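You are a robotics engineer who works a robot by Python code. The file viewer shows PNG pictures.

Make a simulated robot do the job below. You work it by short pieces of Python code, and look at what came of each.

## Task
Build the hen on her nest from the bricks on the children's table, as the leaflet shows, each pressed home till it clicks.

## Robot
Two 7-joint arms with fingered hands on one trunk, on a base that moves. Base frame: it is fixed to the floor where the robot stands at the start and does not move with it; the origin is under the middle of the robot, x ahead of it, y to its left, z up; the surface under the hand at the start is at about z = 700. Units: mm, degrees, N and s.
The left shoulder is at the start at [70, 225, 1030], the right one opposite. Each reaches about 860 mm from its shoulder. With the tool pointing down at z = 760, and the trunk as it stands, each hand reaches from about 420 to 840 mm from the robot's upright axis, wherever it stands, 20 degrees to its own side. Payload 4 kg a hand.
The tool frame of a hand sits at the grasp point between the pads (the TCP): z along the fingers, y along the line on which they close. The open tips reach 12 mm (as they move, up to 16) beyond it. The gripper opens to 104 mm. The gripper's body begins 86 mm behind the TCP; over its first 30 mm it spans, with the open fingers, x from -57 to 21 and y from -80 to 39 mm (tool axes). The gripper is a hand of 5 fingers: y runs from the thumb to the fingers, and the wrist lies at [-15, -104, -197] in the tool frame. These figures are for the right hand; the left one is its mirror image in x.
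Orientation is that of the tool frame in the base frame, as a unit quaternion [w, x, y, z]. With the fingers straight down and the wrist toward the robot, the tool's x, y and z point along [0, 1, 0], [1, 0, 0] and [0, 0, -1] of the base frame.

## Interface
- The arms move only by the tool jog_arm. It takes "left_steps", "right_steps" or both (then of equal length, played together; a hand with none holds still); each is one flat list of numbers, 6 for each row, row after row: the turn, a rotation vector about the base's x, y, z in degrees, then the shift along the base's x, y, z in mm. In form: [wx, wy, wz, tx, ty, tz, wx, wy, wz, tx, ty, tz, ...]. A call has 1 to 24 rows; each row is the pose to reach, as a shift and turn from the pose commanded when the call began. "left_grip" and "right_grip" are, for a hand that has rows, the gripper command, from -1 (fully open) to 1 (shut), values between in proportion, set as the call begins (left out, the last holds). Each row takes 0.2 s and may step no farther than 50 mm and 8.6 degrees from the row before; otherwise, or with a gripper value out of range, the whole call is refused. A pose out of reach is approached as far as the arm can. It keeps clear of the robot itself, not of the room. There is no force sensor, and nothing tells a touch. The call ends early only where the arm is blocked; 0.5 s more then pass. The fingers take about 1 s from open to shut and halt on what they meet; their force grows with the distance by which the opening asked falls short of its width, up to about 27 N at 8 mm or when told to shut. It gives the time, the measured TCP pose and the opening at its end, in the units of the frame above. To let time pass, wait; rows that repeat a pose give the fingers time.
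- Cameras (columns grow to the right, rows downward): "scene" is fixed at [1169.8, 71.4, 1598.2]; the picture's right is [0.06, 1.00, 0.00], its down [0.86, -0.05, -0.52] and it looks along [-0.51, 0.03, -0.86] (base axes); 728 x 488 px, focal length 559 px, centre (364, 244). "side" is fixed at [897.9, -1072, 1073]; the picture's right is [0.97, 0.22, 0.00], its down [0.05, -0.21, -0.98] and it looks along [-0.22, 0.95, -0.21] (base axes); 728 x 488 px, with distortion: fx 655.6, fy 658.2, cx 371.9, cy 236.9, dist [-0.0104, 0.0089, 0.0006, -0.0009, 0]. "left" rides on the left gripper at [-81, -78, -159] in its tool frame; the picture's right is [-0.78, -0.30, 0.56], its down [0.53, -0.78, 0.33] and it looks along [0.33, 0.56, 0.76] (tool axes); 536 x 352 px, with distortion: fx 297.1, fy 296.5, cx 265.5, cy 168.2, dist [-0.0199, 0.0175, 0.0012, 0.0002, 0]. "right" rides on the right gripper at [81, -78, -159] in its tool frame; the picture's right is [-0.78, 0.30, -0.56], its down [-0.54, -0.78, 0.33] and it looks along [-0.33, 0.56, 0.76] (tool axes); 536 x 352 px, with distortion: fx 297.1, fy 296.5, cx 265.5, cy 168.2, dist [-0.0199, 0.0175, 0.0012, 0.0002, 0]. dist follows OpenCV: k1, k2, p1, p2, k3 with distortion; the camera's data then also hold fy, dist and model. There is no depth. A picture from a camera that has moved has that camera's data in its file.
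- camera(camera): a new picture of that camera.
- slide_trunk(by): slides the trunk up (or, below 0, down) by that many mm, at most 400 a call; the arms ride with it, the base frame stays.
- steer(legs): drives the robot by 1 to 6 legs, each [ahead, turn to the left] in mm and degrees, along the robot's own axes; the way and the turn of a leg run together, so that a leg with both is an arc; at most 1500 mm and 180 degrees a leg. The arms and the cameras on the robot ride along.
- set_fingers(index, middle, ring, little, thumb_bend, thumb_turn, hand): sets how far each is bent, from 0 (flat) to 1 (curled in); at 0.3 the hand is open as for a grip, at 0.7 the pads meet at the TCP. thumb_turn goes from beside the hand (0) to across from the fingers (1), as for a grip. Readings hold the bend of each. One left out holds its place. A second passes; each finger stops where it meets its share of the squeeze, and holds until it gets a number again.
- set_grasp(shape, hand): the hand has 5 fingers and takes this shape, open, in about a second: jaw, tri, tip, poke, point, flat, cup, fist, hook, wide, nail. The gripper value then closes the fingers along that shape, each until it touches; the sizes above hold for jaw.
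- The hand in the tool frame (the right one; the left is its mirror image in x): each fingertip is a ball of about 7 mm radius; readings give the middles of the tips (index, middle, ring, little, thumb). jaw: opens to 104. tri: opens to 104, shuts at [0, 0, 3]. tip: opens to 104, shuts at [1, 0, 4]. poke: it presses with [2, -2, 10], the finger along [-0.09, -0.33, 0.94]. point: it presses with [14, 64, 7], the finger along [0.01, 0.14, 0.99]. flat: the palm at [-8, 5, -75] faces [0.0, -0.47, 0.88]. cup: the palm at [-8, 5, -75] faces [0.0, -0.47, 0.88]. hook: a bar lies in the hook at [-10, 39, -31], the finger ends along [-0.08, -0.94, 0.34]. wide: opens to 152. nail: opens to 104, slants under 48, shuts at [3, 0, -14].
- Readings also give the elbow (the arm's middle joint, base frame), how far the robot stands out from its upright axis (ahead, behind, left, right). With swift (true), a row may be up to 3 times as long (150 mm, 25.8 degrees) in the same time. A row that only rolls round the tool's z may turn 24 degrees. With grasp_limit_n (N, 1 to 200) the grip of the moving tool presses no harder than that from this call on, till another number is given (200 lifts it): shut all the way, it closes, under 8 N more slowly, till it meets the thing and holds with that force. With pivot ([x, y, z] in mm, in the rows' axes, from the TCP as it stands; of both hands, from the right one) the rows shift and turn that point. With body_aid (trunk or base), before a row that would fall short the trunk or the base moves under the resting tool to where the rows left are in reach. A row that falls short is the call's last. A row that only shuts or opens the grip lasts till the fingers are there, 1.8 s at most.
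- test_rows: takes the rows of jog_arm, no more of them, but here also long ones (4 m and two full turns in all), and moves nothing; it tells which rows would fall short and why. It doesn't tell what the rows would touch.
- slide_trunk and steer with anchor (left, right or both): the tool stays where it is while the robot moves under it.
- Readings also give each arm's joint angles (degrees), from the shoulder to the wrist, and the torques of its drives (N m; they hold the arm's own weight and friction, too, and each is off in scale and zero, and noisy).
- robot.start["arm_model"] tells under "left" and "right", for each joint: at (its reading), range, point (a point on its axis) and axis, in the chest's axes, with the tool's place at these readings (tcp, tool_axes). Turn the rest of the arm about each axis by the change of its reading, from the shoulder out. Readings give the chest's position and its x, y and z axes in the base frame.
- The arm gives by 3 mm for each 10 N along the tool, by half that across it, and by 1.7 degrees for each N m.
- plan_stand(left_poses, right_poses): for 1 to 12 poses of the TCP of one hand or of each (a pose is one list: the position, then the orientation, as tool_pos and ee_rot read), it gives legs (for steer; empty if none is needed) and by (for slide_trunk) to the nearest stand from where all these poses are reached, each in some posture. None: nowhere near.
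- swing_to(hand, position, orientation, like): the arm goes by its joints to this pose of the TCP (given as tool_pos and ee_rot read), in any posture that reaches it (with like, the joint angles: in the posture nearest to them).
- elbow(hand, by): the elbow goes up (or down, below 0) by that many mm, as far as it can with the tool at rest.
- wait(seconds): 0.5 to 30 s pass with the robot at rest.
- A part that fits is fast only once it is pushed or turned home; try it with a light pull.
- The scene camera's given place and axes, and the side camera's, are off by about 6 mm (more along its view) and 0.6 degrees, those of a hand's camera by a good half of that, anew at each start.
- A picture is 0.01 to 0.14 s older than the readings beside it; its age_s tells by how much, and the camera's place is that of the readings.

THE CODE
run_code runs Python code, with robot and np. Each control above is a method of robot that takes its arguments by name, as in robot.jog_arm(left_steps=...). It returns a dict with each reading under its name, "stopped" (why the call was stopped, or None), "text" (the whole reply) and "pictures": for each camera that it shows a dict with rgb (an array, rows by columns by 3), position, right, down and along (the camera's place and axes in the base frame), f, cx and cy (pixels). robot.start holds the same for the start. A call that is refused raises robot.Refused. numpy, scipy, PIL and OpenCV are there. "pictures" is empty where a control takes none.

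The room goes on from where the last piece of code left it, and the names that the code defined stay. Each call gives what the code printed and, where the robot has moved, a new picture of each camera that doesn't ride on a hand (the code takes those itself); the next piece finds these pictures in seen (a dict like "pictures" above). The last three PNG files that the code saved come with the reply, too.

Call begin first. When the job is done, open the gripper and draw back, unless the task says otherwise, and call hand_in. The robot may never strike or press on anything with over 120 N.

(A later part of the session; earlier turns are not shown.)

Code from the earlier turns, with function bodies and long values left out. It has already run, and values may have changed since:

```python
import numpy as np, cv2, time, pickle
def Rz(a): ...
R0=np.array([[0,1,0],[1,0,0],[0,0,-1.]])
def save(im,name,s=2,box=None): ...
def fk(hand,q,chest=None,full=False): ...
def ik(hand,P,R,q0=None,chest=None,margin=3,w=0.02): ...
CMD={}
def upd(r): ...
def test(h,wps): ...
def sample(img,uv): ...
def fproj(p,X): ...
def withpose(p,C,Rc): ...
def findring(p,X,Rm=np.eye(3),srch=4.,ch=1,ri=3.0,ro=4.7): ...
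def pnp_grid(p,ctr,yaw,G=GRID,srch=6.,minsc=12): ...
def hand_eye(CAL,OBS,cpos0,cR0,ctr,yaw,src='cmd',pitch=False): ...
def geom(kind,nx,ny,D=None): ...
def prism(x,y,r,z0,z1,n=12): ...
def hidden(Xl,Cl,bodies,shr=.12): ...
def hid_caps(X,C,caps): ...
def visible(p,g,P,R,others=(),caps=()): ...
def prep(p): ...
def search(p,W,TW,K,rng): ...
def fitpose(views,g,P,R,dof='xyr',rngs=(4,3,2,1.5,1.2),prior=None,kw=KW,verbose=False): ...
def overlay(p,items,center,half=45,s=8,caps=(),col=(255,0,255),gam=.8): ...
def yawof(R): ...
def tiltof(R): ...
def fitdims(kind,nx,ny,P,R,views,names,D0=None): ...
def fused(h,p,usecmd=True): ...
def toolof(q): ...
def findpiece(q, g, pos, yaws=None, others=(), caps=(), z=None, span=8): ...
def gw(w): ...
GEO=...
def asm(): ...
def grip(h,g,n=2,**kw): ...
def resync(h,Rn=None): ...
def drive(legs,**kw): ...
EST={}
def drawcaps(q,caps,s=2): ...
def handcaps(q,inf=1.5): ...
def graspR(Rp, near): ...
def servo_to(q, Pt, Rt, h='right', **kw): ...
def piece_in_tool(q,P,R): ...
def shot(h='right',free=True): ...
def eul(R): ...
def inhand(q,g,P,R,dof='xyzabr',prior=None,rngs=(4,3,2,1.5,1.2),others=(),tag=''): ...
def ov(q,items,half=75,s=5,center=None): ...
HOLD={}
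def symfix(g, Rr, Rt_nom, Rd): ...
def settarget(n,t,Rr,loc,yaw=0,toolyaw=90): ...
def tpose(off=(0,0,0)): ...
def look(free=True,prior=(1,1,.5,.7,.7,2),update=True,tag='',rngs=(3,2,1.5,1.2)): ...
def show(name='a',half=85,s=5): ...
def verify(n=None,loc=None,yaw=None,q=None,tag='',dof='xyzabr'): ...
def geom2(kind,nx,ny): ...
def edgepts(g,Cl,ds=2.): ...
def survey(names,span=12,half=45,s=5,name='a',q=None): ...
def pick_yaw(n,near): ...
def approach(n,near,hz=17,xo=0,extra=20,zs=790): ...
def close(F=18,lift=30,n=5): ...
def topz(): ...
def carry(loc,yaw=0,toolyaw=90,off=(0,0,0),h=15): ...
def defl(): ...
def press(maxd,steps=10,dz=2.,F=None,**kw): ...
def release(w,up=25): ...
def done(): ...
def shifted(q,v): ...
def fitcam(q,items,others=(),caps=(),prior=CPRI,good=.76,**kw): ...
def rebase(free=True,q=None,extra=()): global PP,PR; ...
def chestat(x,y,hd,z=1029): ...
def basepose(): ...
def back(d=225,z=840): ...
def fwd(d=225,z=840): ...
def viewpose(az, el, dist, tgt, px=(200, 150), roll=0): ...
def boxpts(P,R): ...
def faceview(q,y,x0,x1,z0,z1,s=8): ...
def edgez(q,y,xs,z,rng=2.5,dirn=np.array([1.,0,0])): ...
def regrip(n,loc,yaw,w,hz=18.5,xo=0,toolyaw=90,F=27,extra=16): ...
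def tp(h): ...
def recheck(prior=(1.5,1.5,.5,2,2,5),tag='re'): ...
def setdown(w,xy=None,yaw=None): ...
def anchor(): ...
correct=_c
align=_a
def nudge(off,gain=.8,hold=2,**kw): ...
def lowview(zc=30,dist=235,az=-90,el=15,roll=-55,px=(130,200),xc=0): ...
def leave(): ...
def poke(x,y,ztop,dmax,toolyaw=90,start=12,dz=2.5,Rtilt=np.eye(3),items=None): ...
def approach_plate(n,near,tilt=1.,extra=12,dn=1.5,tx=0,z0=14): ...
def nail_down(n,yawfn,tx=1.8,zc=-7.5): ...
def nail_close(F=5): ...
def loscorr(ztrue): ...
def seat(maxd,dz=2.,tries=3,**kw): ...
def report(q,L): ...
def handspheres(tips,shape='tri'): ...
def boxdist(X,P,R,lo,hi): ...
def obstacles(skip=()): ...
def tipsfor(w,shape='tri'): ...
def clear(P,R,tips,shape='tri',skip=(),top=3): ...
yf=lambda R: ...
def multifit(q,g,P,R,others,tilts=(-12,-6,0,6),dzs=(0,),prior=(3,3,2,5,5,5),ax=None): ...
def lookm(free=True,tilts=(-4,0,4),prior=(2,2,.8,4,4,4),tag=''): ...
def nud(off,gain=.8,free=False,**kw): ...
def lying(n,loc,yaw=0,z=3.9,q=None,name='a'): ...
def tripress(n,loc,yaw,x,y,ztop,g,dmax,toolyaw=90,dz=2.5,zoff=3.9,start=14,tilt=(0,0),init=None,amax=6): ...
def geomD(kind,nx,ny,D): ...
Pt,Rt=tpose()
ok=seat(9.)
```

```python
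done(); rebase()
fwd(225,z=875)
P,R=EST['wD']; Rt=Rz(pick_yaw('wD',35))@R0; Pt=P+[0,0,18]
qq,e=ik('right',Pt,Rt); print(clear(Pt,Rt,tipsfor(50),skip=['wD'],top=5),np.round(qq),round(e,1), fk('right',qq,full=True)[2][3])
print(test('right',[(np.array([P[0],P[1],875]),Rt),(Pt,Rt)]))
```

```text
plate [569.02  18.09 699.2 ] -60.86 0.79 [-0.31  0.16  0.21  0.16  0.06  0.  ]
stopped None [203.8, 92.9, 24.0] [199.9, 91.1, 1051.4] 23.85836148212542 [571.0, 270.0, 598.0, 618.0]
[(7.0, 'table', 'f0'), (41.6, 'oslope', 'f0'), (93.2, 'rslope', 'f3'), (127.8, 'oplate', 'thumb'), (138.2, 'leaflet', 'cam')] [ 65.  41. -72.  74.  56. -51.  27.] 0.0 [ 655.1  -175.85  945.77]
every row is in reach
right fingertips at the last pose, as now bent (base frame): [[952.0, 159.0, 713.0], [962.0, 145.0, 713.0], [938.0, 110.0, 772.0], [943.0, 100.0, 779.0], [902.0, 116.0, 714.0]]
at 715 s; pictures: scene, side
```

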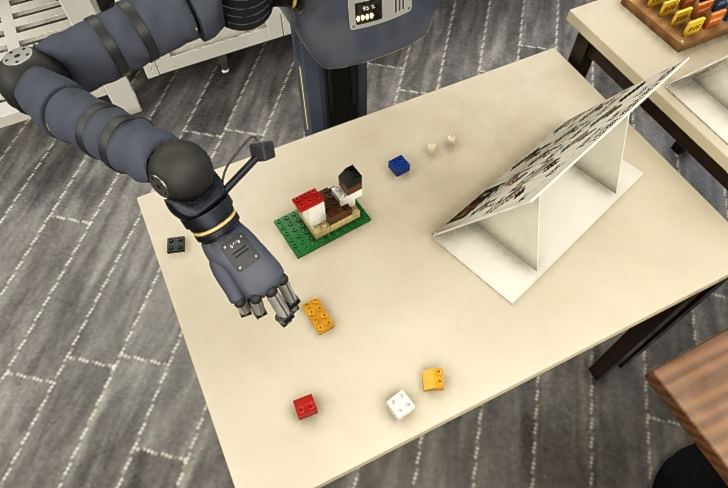

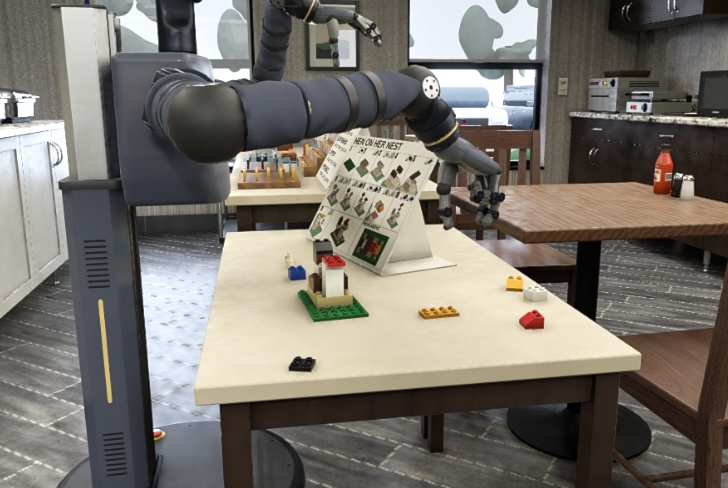

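```python
q=approach('wD',35,hz=18,zs=875,tx=.8)
close(F=16)
back(225,z=875)
carry((16,0,89.6))
show('a')
```

```text
hover [928.08 133.68 699.8 ] 33.363431700009244 0.9263803680981595 [65.6, 41.8, -69.4, 75.8, 56.6, -55.2, 25.9]
low in tool [ 1.13 -0.61 22.04] [-0.05 -0.13 -0.19] | world [927.64 134.05 699.8 ] [-0.    0.   33.31] n 179 inl 0.88 sd [0.07 0.06 0.3 ]
at in tool [ 1.73 -0.42 17.93] [0.17 0.16 0.3 ] | world [927.51 134.04 699.8 ] [-0.    0.   33.45] n 167 inl 0.89 sd [0.07 0.06 0.25]
w 25.1 [[9.0, 18.4, 3.9], [-7.8, 19.1, 3.9]] [0.5, -22.4, 2.9]
closed in tool [ 1.5  -1.1  17.98] [ 0.13  0.27 -0.4 ] | world [927.42 133.48 699.49] [-0.2   0.07 32.82] n 136 inl 0.93 sd [0.3  0.12 0.35 0.44 0.52 0.35]
lifted in tool [ 1.58 -1.07 18.06] [ 0.71  0.43 -0.75] | world [928.55 132.25 730.88] [ 0.17  0.49 32.49] n 130 inl 0.88 sd [0.32 0.15 0.36 0.57 0.59 0.38]
stopped None [-0.7, -0.0, 24.0] [-3.0, 0.6, 1052.2] 23.953181195551217 [551.0, 270.0, 597.0, 620.0]
high ERR [ 0.24  1.58 34.02] ang [ 0.7  -0.25 -0.87] | t [ 1.55 -1.03 18.13] inl 0.87/133 | cam [ 0.13 -0.21 -0.63 -0.2 ] 0.78 1674 | defl [ 0.92  0.25 -0.8 ] w 25.1
[65.0, 59.9, -65.6, 118.6, 51.9, -73.9, 50.8]
hover ERR [-0.63 -0.46 15.11] ang [ 0.05  0.06 -0.47] | t [ 1.55 -1.04 18.07] inl 0.76/136 | cam [-0.37 -0.06 -0.16 -0.3 ] 0.76 1601 | defl [ 0.01  0.31 -0.54] w 25.1
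at 732 s; pictures: scene, side, b.png, a.png
```

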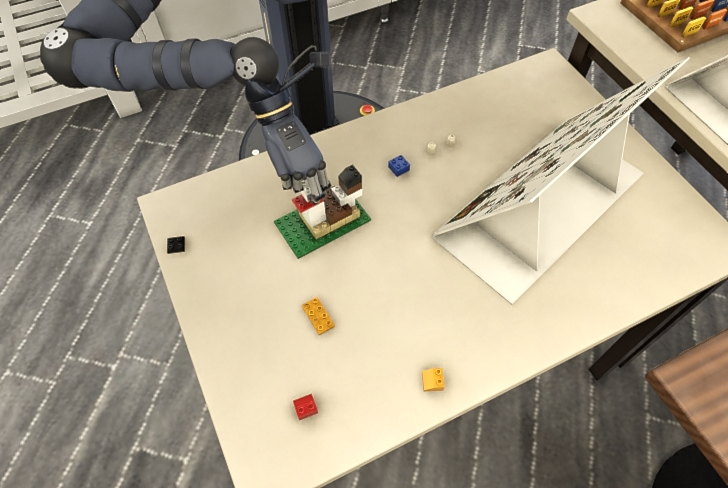

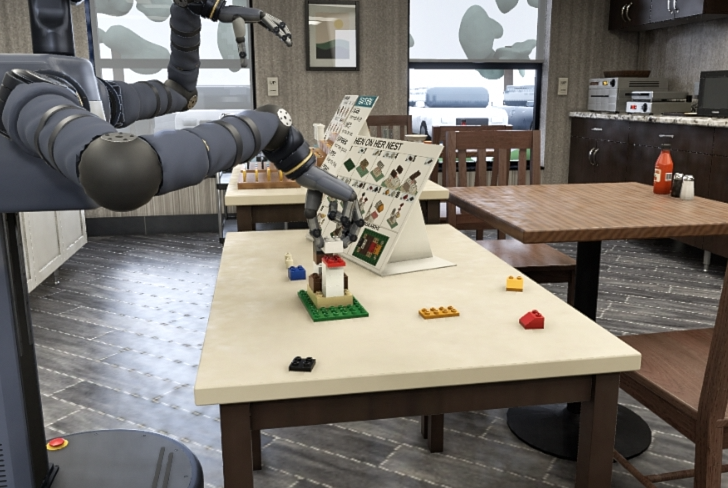

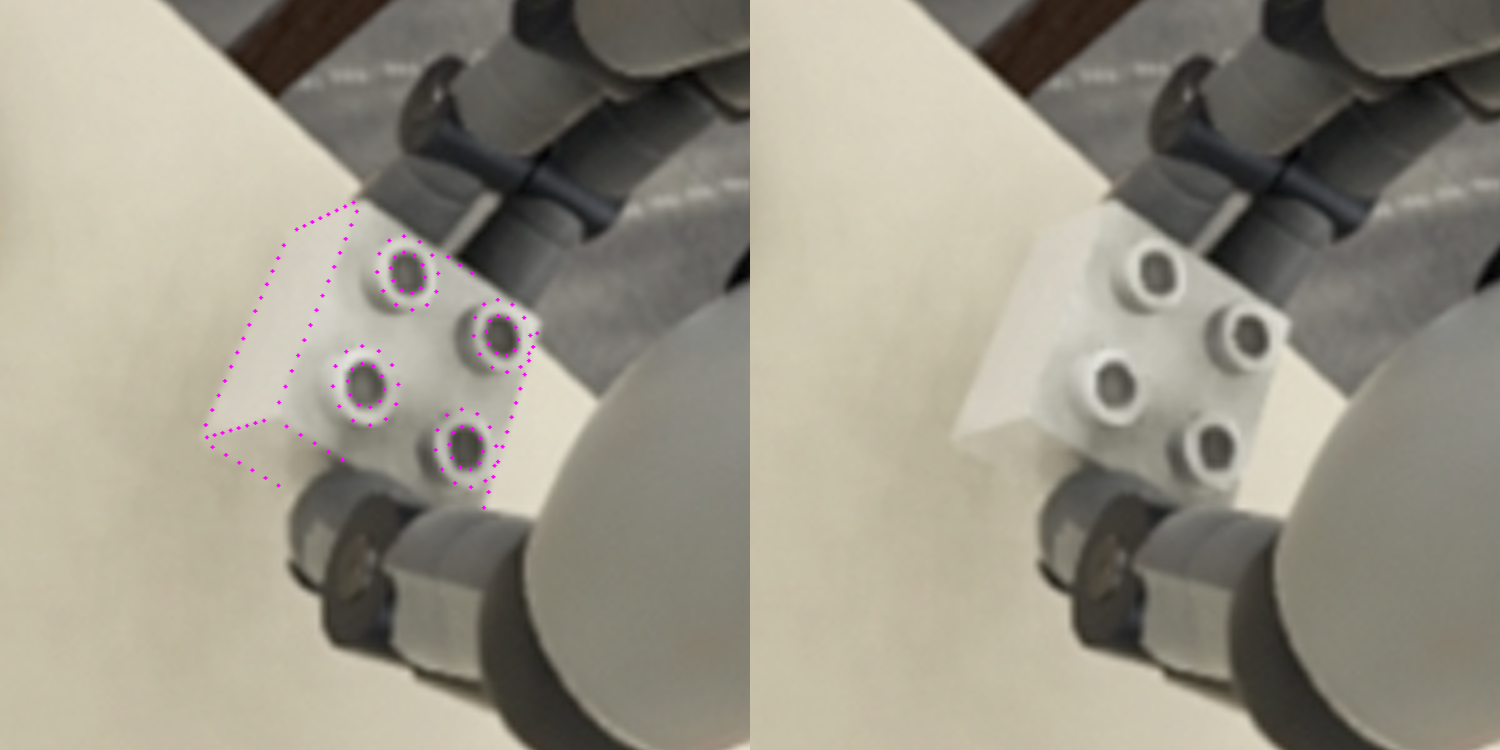

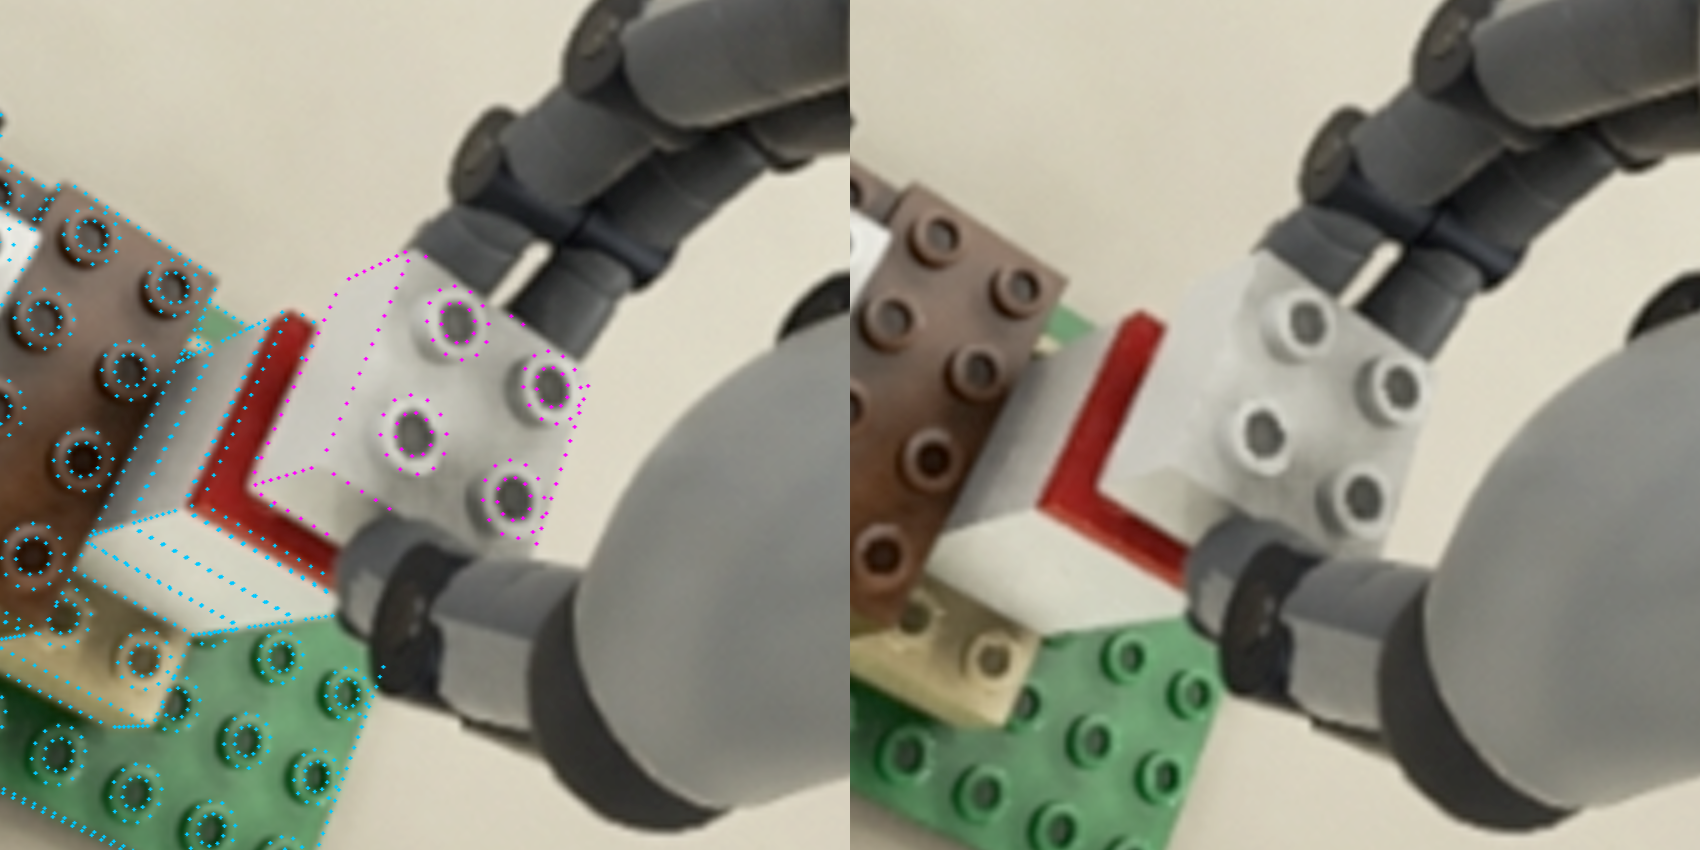

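```python
align([0,0,5.5],n=5)
ok=seat(11); print(ok)
show('b',half=60,s=7)
if ok: release(50)
```

```text
al ERR [-0.96 -0.31  4.96] ang [ 0.09 -0.01  0.15] | t [ 1.53 -1.05 18.01] inl 0.80/140 | cam [-0.32 -0.4  -0.66 -0.24] 0.75 1575 | defl [-0.58  0.5  -0.97] w 25.1
al ERR [ 0.58 -0.24  5.69] ang [-0.4  -0.05  0.01] | t [ 1.52 -1.01 18.08] inl 0.73/137 | cam [-0.6  -0.06 -0.1  -0.13] 0.75 1566 | defl [-0.51 -0.05 -0.5 ] w 25.1
al ERR [-0.81 -0.24  5.23] ang [ 0.02  0.23 -0.03] | t [ 1.62 -1.01 18.09] inl 0.74/140 | cam [-0.7   0.07 -0.67 -0.25] 0.76 1575 | defl [-0.93  0.3  -0.72] w 25.1
al ERR [0.47 0.25 5.86] ang [-0.07  0.05 -0.09] | t [ 1.53 -1.02 18.08] inl 0.73/143 | cam [-0.26  0.22 -0.15 -0.24] 0.75 1580 | defl [-0.4  0.1 -0.3] w 25.1
al ERR [ 0.03 -0.3   5.82] ang [-0.08 -0.45 -0.1 ] | t [ 1.36 -1.1  17.98] inl 0.73/137 | cam [-0.21 -0.21  0.13 -0.29] 0.75 1578 | defl [-0.5   0.   -0.01] w 25.1
pr ERR [-0.1   0.14  4.21] ang [0.01 0.2  0.06] | t [ 1.62 -1.03 18.06] inl 0.73/140 | cam [ 0.15 -0.12 -0.74 -0.12] 0.74 1580 | defl [-0.09  0.06  0.46] w 25.1
pr ERR [-0.02  0.19  3.85] ang [-0.07 -0.05  0.21] | t [ 1.46 -1.09 17.99] inl 0.76/136 | cam [ 0.46 -0.44 -0.57 -0.06] 0.75 1581 | defl [-0.04  0.18  2.03] w 25.2
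pr ERR [0.09 0.35 3.39] ang [ 0.17 -0.24  0.21] | t [ 1.22 -1.03 17.93] inl 0.79/142 | cam [ 0.09  0.27  0.37 -0.09] 0.76 1559 | defl [-0.06  0.32  3.52] w 25.2
pr ERR [0.35 0.57 2.73] ang [ 0.28 -0.44  0.17] | t [ 0.99 -0.98 17.94] inl 0.80/142 | cam [-0.21  0.19 -0.09  0.04] 0.75 1545 | defl [0.01 0.44 4.88] w 25.2
pr ERR [0.52 0.63 2.42] ang [ 0.46 -0.32  0.11] | t [ 0.98 -0.84 17.95] inl 0.80/138 | cam [-0.21  0.19 -0.08  0.06] 0.74 1575 | defl [-0.01  0.27  6.56] w 25.3
pr ERR [ 0.6   0.62 -0.09] ang [ 0.32 -0.5   0.18] | t [ 0.79 -1.2  17.94] inl 0.80/142 | cam [-0.28 -0.75  0.12 -0.1 ] 0.75 1582 | defl [0.24 0.54 6.05] w 25.5
pr ERR [ 0.58  0.63 -0.37] ang [ 0.54 -0.71  0.55] | t [ 0.37 -1.12 17.76] inl 0.78/143 | cam [-0.18 -0.65  0.37 -0.07] 0.75 1561 | defl [-0.06  0.86  7.58] w 25.5
pr ERR [ 0.8   0.81 -0.63] ang [ 0.66 -0.76  0.52] | t [ 0.13 -1.03 17.76] inl 0.88/120 | cam [-0.31 -0.71  0.35 -0.1 ] 0.74 1568 | defl [-0.03  0.88  9.32] w 25.6
pr ERR [ 1.09  1.04 -1.09] ang [ 0.58 -0.88  0.47] | t [-0.15 -1.05 17.79] inl 0.87/120 | cam [-0.04 -0.84  0.05 -0.01] 0.76 1571 | defl [ 0.17  0.98 10.89] w 26.6
pr ERR [ 1.37  1.32 -1.45] ang [ 0.76 -0.95  0.47] | t [-0.53 -0.92 17.68] inl 0.86/117 | cam [-0.27 -0.5   0.5   0.03] 0.75 1564 | defl [ 0.21  1.12 12.41] w 27.4
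True
 wD 6dof [-0.14 -0.5   1.  ] [-0.45 -0.57  0.09] inl 0.85 | z only 0.30 inl 0.84 | cam [-0.08 -0.15  0.52 -0.12] 0.77
at 744 s; pictures: scene, side, b.png, a.png
```

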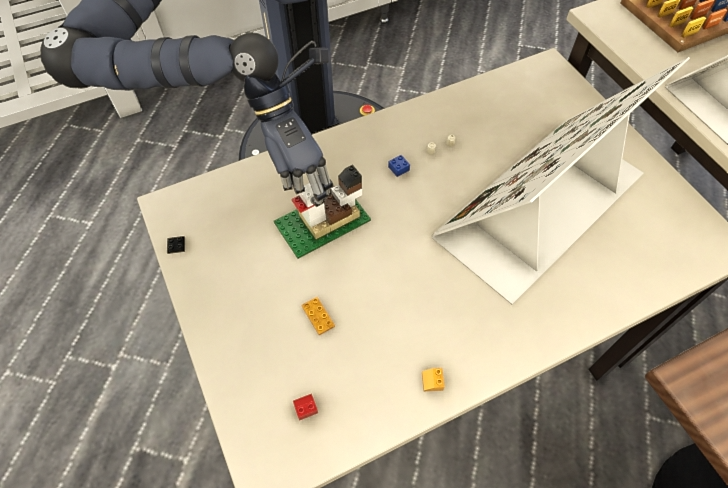

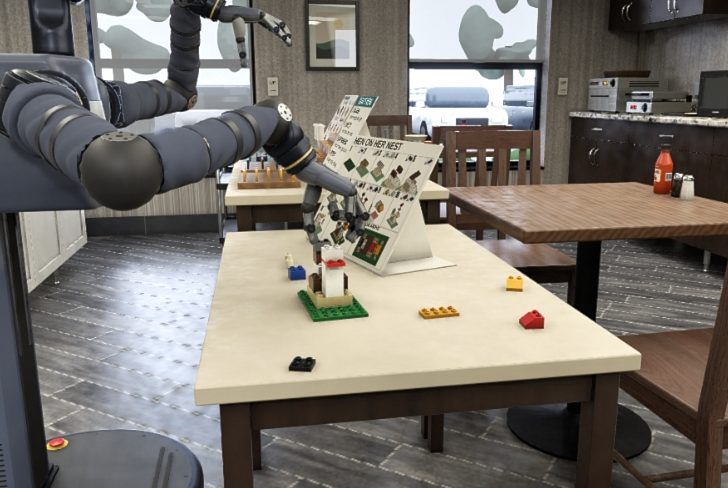

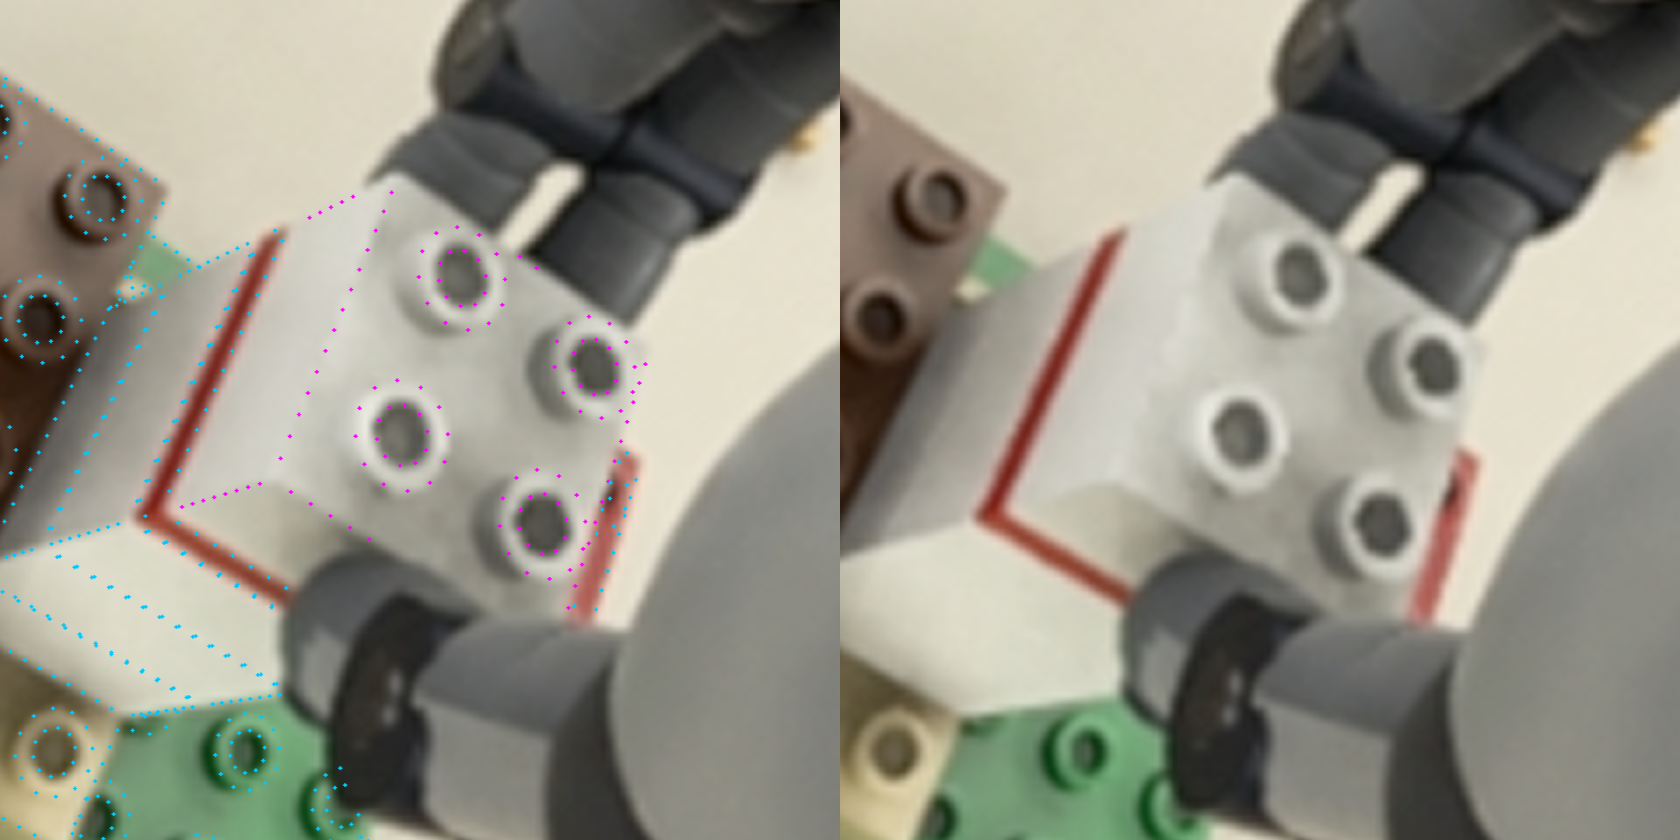

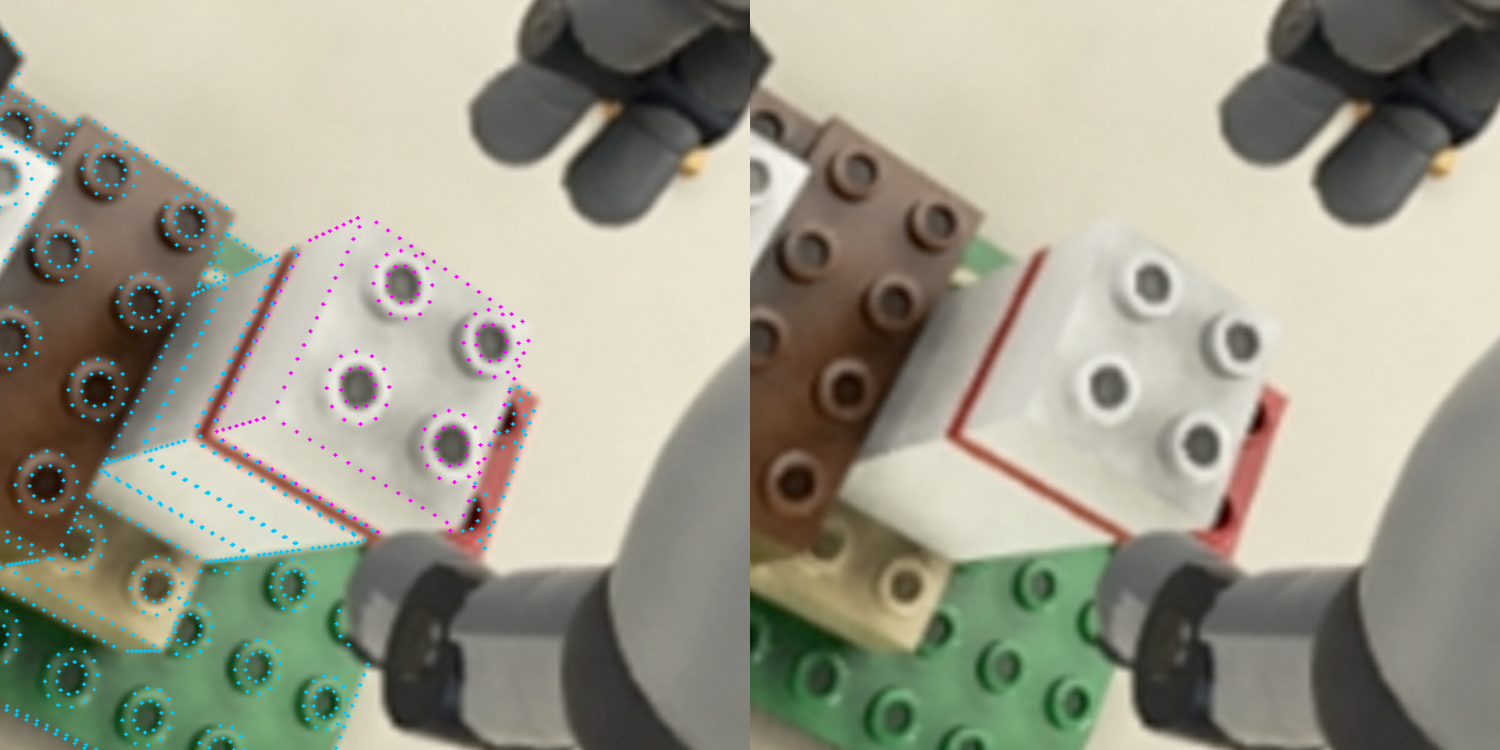

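```python
done(); rebase()
fwd(225,z=885)
P,R=EST['oslope']; print(P,yawof(R),pick_yaw('oslope',1)); Rt=Rz(pick_yaw('oslope',1))@R0; Pt=P+[0,0,14]
qq,e=ik('right',Pt,Rt); print(clear(Pt,Rt,tipsfor(50),skip=['oslope'],top=5),np.round(qq),round(e,1), np.round(fk('right',qq,full=True)[2][3:6]))
for z in (780,885): print(clear(np.array([P[0],P[1],z]),Rt,tipsfor(50),skip=['oslope'],top=3))
c,Rc=CMD['right']; print(c)
for s in np.linspace(0,1,6):
    print(clear(c+(np.array([P[0],P[1],885])-c)*s,Rz(40+(1-40)*s)@R0,tipsfor(50),top=2))
print(test('right',[(np.array([P[0],P[1],885]),Rt),(Pt,Rt)]))
```

```text
plate [569.1   18.22 699.2 ] -60.73 0.78 [-0.12 -0.15  0.42  0.07 -0.13 -0.13]
stopped None [202.6, 92.8, 24.1] [201.8, 92.4, 1053.8] 23.99681105745724 [558.0, 270.0, 598.0, 620.0]
[890.32 189.57 699.8 ] -88.8669793375977 1.133020662402302
[(3.0, 'table', 'f0'), (65.3, 'leaflet', 'cam'), (140.4, 'rslope', 'f3'), (150.9, 'oplate', 'f3'), (227.7, 'wD', 'wrist')] [ 62.  29. -70.  79.  30. -77.  72.] 0.0 [[ 658. -110.  920.]
 [ 711.  -24.  912.]
 [ 786.  172.  911.]]
[(49.7, 'leaflet', 'cam'), (69.2, 'table', 'f0'), (161.7, 'rslope', 'f3')]
[(88.9, 'leaflet', 'cam'), (174.2, 'table', 'f0'), (227.5, 'rslope', 'f1')]
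[804.55 -49.21 883.44]
[(164.5, 'rslope', 'f1'), (166.7, 'oplate', 'f0')]
[(156.2, 'rslope', 'f1'), (164.5, 'oplate', 'thumb')]
[(161.0, 'rslope', 'f1'), (164.7, 'oplate', 'thumb')]
[(155.1, 'leaflet', 'cam'), (162.9, 'oslope', 'f0')]
[(109.9, 'leaflet', 'cam'), (151.8, 'oslope', 'f0')]
[(88.9, 'leaflet', 'cam'), (151.5, 'oslope', 'f1')]
every row is in reach
right fingertips at the last pose, as now bent (base frame): [[922.0, 199.0, 709.0], [923.0, 181.0, 709.0], [884.0, 165.0, 769.0], [884.0, 154.0, 775.0], [857.0, 189.0, 710.0]]
at 748 s; pictures: scene, side
```

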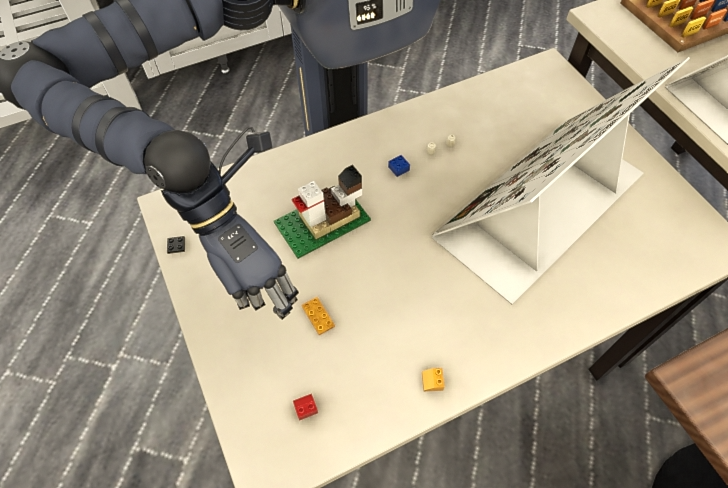

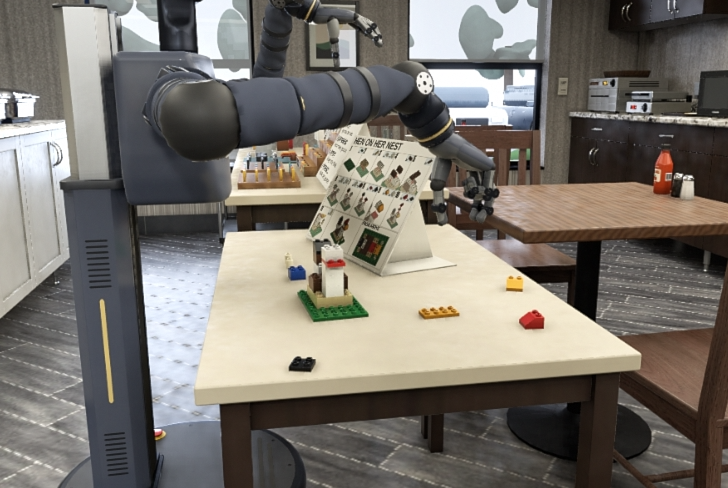

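```python
q=approach('oslope',1,hz=14.5,xo=-4.0,zs=885)
save(np.hstack([ov(q,[(GEO['oslope'],HOLD['P'],HOLD['R'])]),overlay(q,[],HOLD['P']+[0,0,10],75,5)]),'a',1)
if -5.2<HOLD['t'][0]<-2.5: close(F=16)
```

```text
hover [889.98 189.79 699.8 ] -90.61484565780695 0.8723404255319149 [65.4, 29.8, -70.9, 80.6, 33.1, -79.9, 71.9]
low in tool [-3.83  1.43 19.2 ] [ -0.21  -0.05 -89.52] | world [889.95 189.22 699.8 ] [ -0.     0.   -90.15] n 157 inl 0.82 sd [0.08 0.09 0.3 ]
at in tool [-2.89 -1.06 13.86] [  0.12  -0.06 -89.54] | world [890.55 190.56 699.8 ] [ -0.     0.   -89.98] n 151 inl 0.75 sd [0.08 0.08 0.3 ]
w 26.4 [[8.0, 18.8, 3.7], [-9.6, 17.9, 4.5]] [0.7, -22.8, 3.1]
closed in tool [-2.91 -2.3  13.98] [  0.4   -0.04 -91.78] | world [888.78 190.65 699.99] [  0.28   0.04 -92.28] n 115 inl 0.82 sd [0.26 0.23 0.37 0.34 0.45 0.44]
lifted in tool [-2.83 -2.32 14.14] [  1.22   0.11 -92.13] | world [888.63 191.18 730.21] [  1.07   0.12 -92.57] n 115 inl 0.81 sd [0.25 0.22 0.36 0.33 0.51 0.43]
at 758 s; pictures: scene, side, a.png, b.png
```

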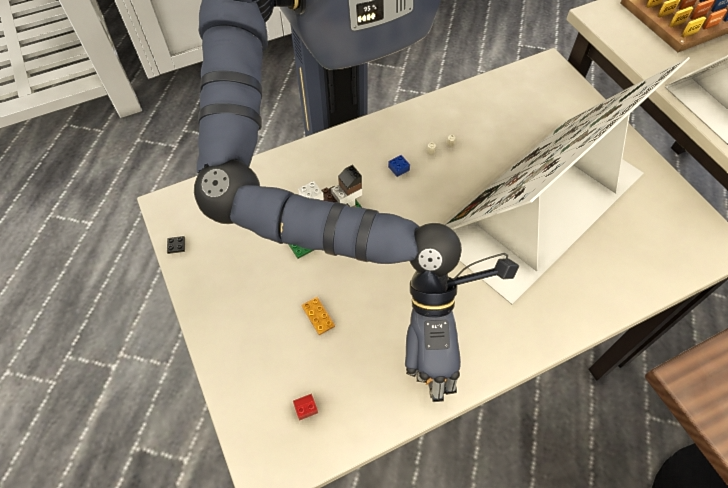

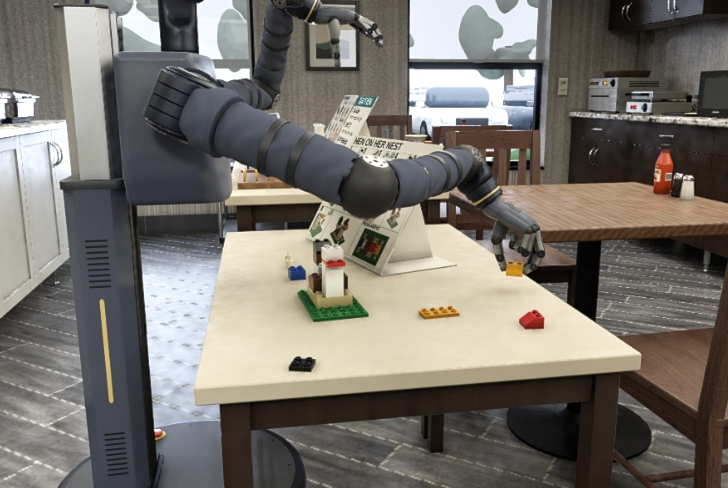

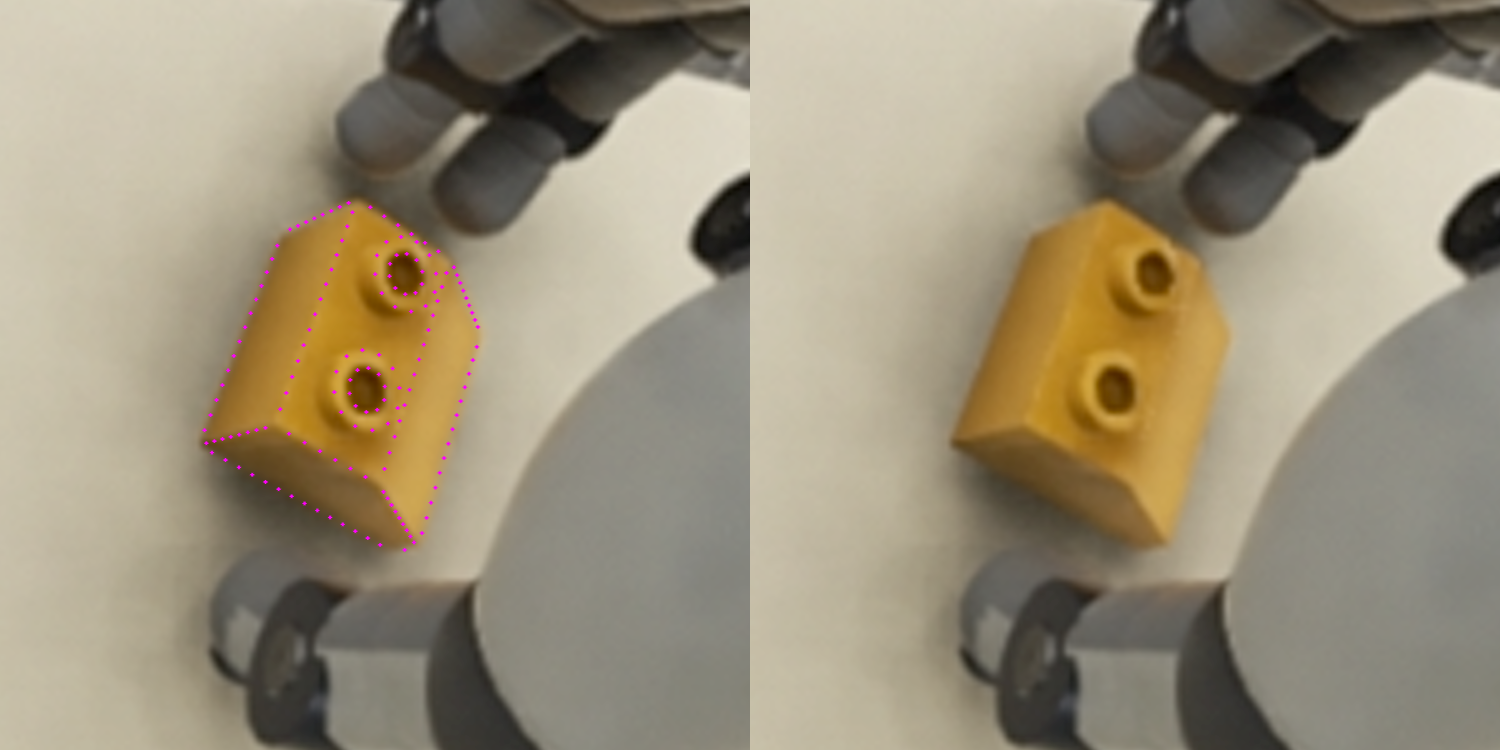

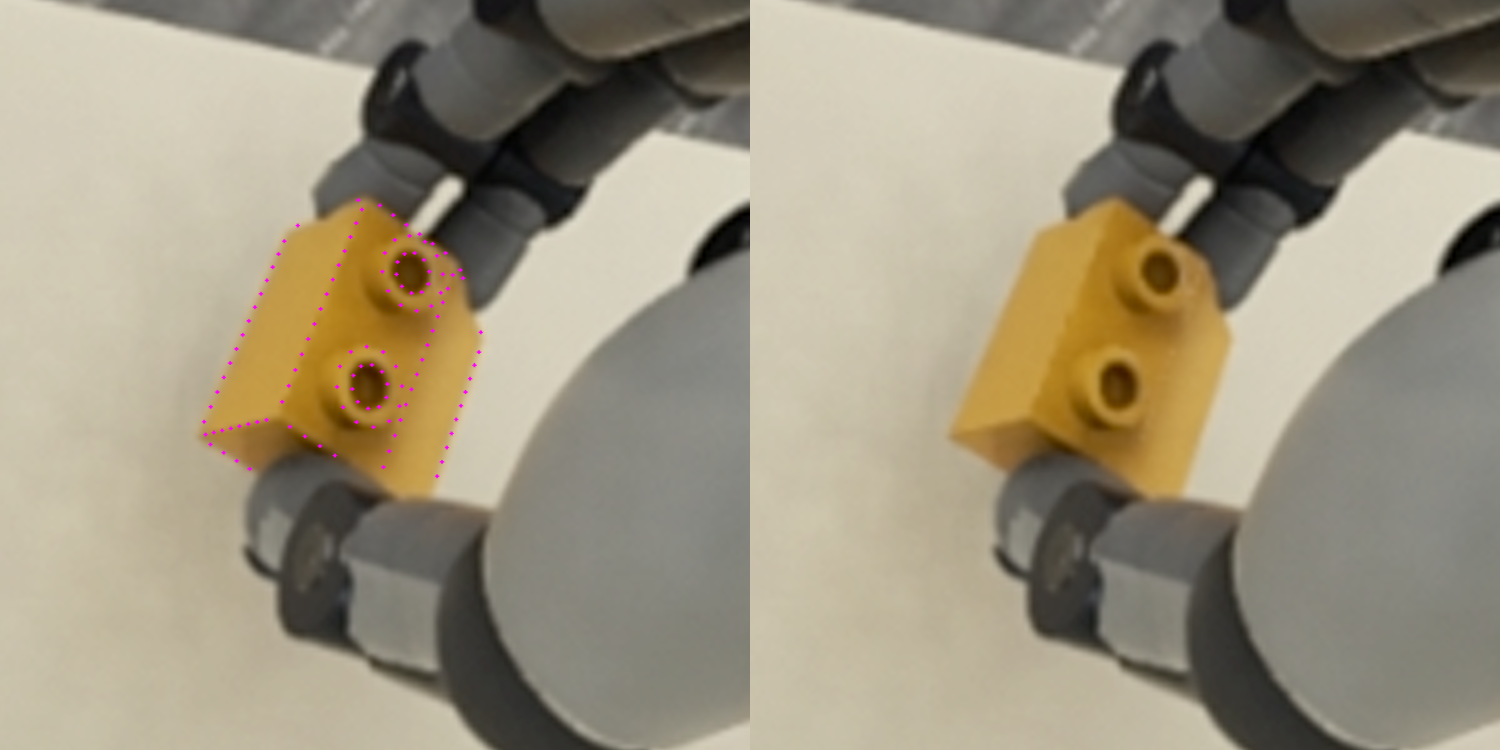

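```python
back(225,z=885)
carry((48,0,89.6),off=(5,0,0),h=26)
correct([3.5,0,9],step=6); look(tag='low')
show('a',half=60,s=7)
```

```text
stopped None [-2.7, 6.2, 23.6] [-2.9, 1.4, 1056.9] 23.835083783718293 [549.0, 270.0, 599.0, 620.0]
high ERR [ 4.12  0.94 44.95] ang [-0.04 -0.73  0.21] | t [-2.83 -2.18 14.13] inl 0.90/113 | cam [0.26 0.72 0.15 0.06] 0.8 1994 | defl [ 0.26  0.99 -0.62] w 25.6
[57.4, 62.6, -56.1, 116.6, 54.1, -72.4, 42.8]
hover ERR [ 5.43 -0.86 26.95] ang [-0.21  0.12  0.45] | t [-2.87 -2.23 14.14] inl 0.84/110 | cam [0.4  0.25 0.26 0.18] 0.79 2107 | defl [-0.01  0.23  0.31] w 25.6
low ERR [4.05 1.22 9.01] ang [ 0.16 -0.2  -0.49] | t [-2.73 -2.28 14.05] inl 0.89/111 | cam [0.92 0.32 0.09 0.13] 0.78 1958 | defl [1.23 0.28 0.18] w 25.6
at 767 s; pictures: scene, side, a.png
```

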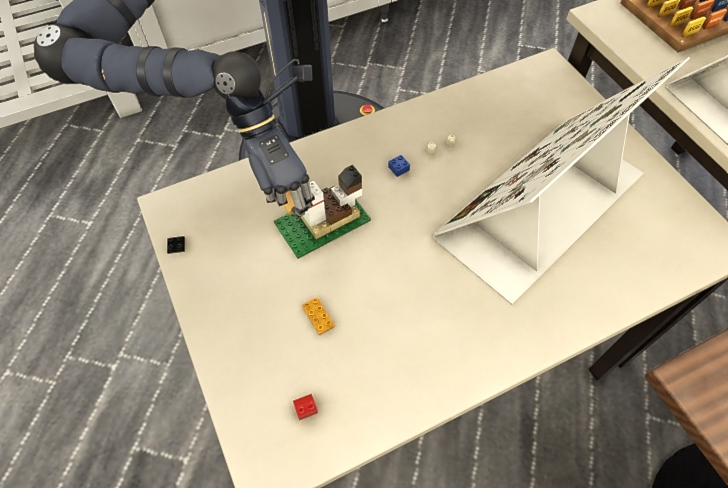

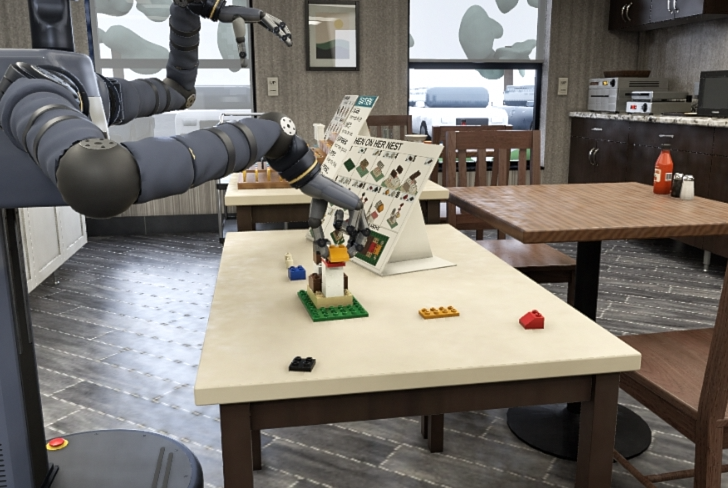

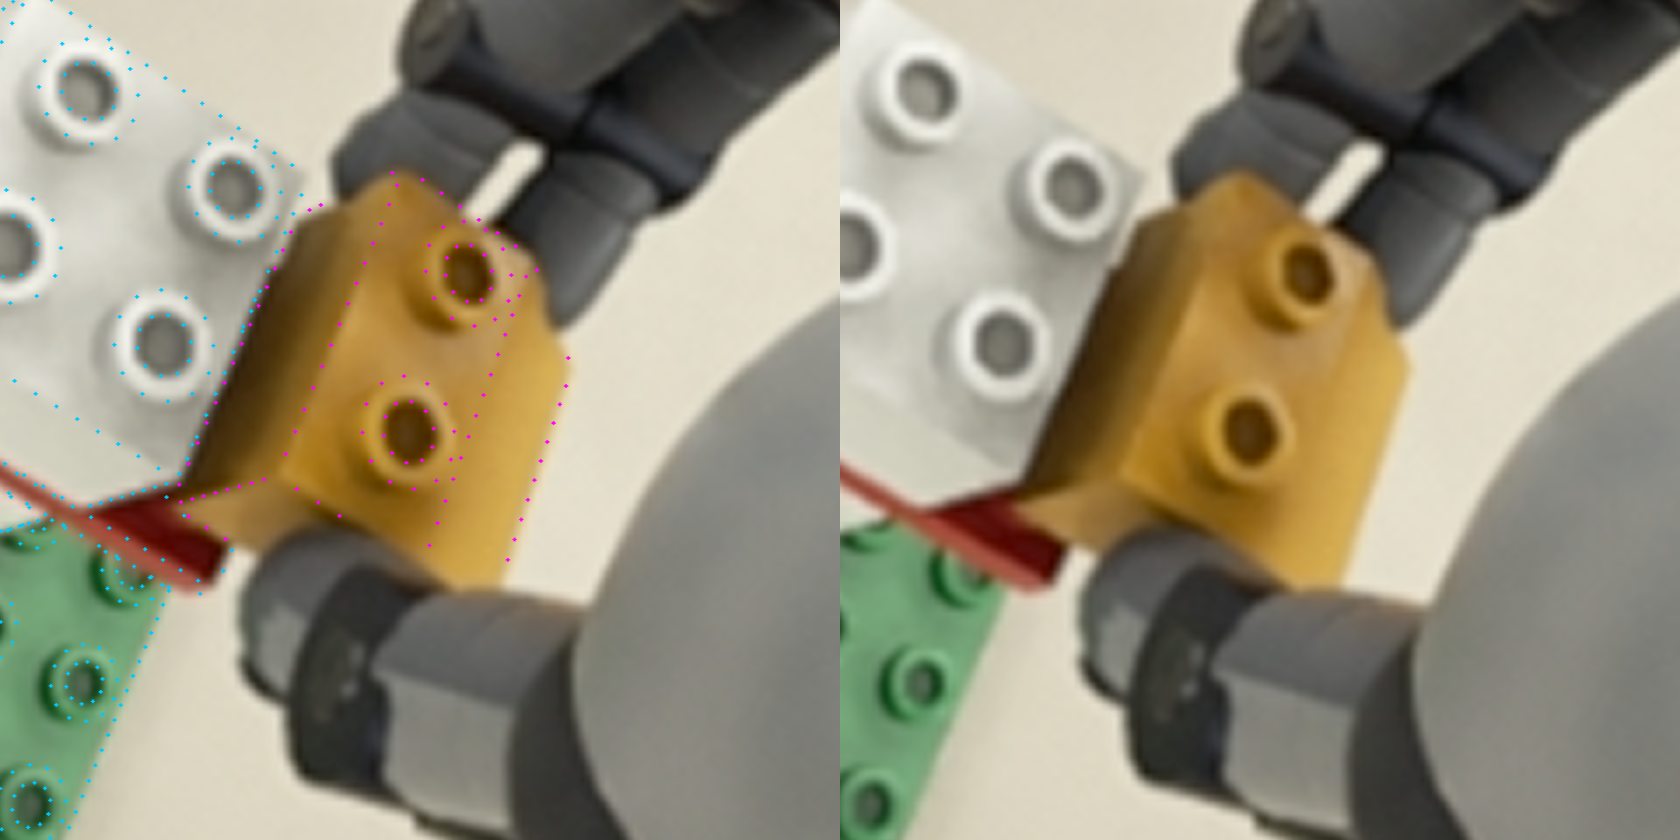

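```python
correct([1.2,0,6.2],gain=.85,step=4); look(tag='al')
for k in range(4):
    nudge([.2,0,5.6],gain=.6)
    if np.abs(HOLD['e'][:2]-[.2,0]).max()<.35: break
show('a',half=60,s=7)
```

```text
al ERR [1.69 0.12 6.54] ang [ 0.09 -0.26  0.18] | t [-2.73 -2.3  14.01] inl 0.92/95 | cam [ 0.11  0.08 -0.08  0.14] 0.77 1910 | defl [0.78 0.18 0.28] w 25.6
nu ERR [ 0.95 -0.62  5.46] ang [ 0.25 -0.18  0.21] | t [-2.73 -2.25 14.  ] inl 0.95/97 | cam [ 0.31  0.13 -0.81  0.1 ] 0.77 1922 | defl [ 0.23 -0.32  0.13] w 25.6
nu ERR [ 0.09 -0.06  5.31] ang [ 0.23 -0.16  0.44] | t [-2.76 -2.23 14.02] inl 0.84/98 | cam [-0.22  1.24 -0.84  0.09] 0.77 1919 | defl [ 0.17  0.14 -0.14] w 25.6
at 769 s; pictures: scene, side, a.png
```

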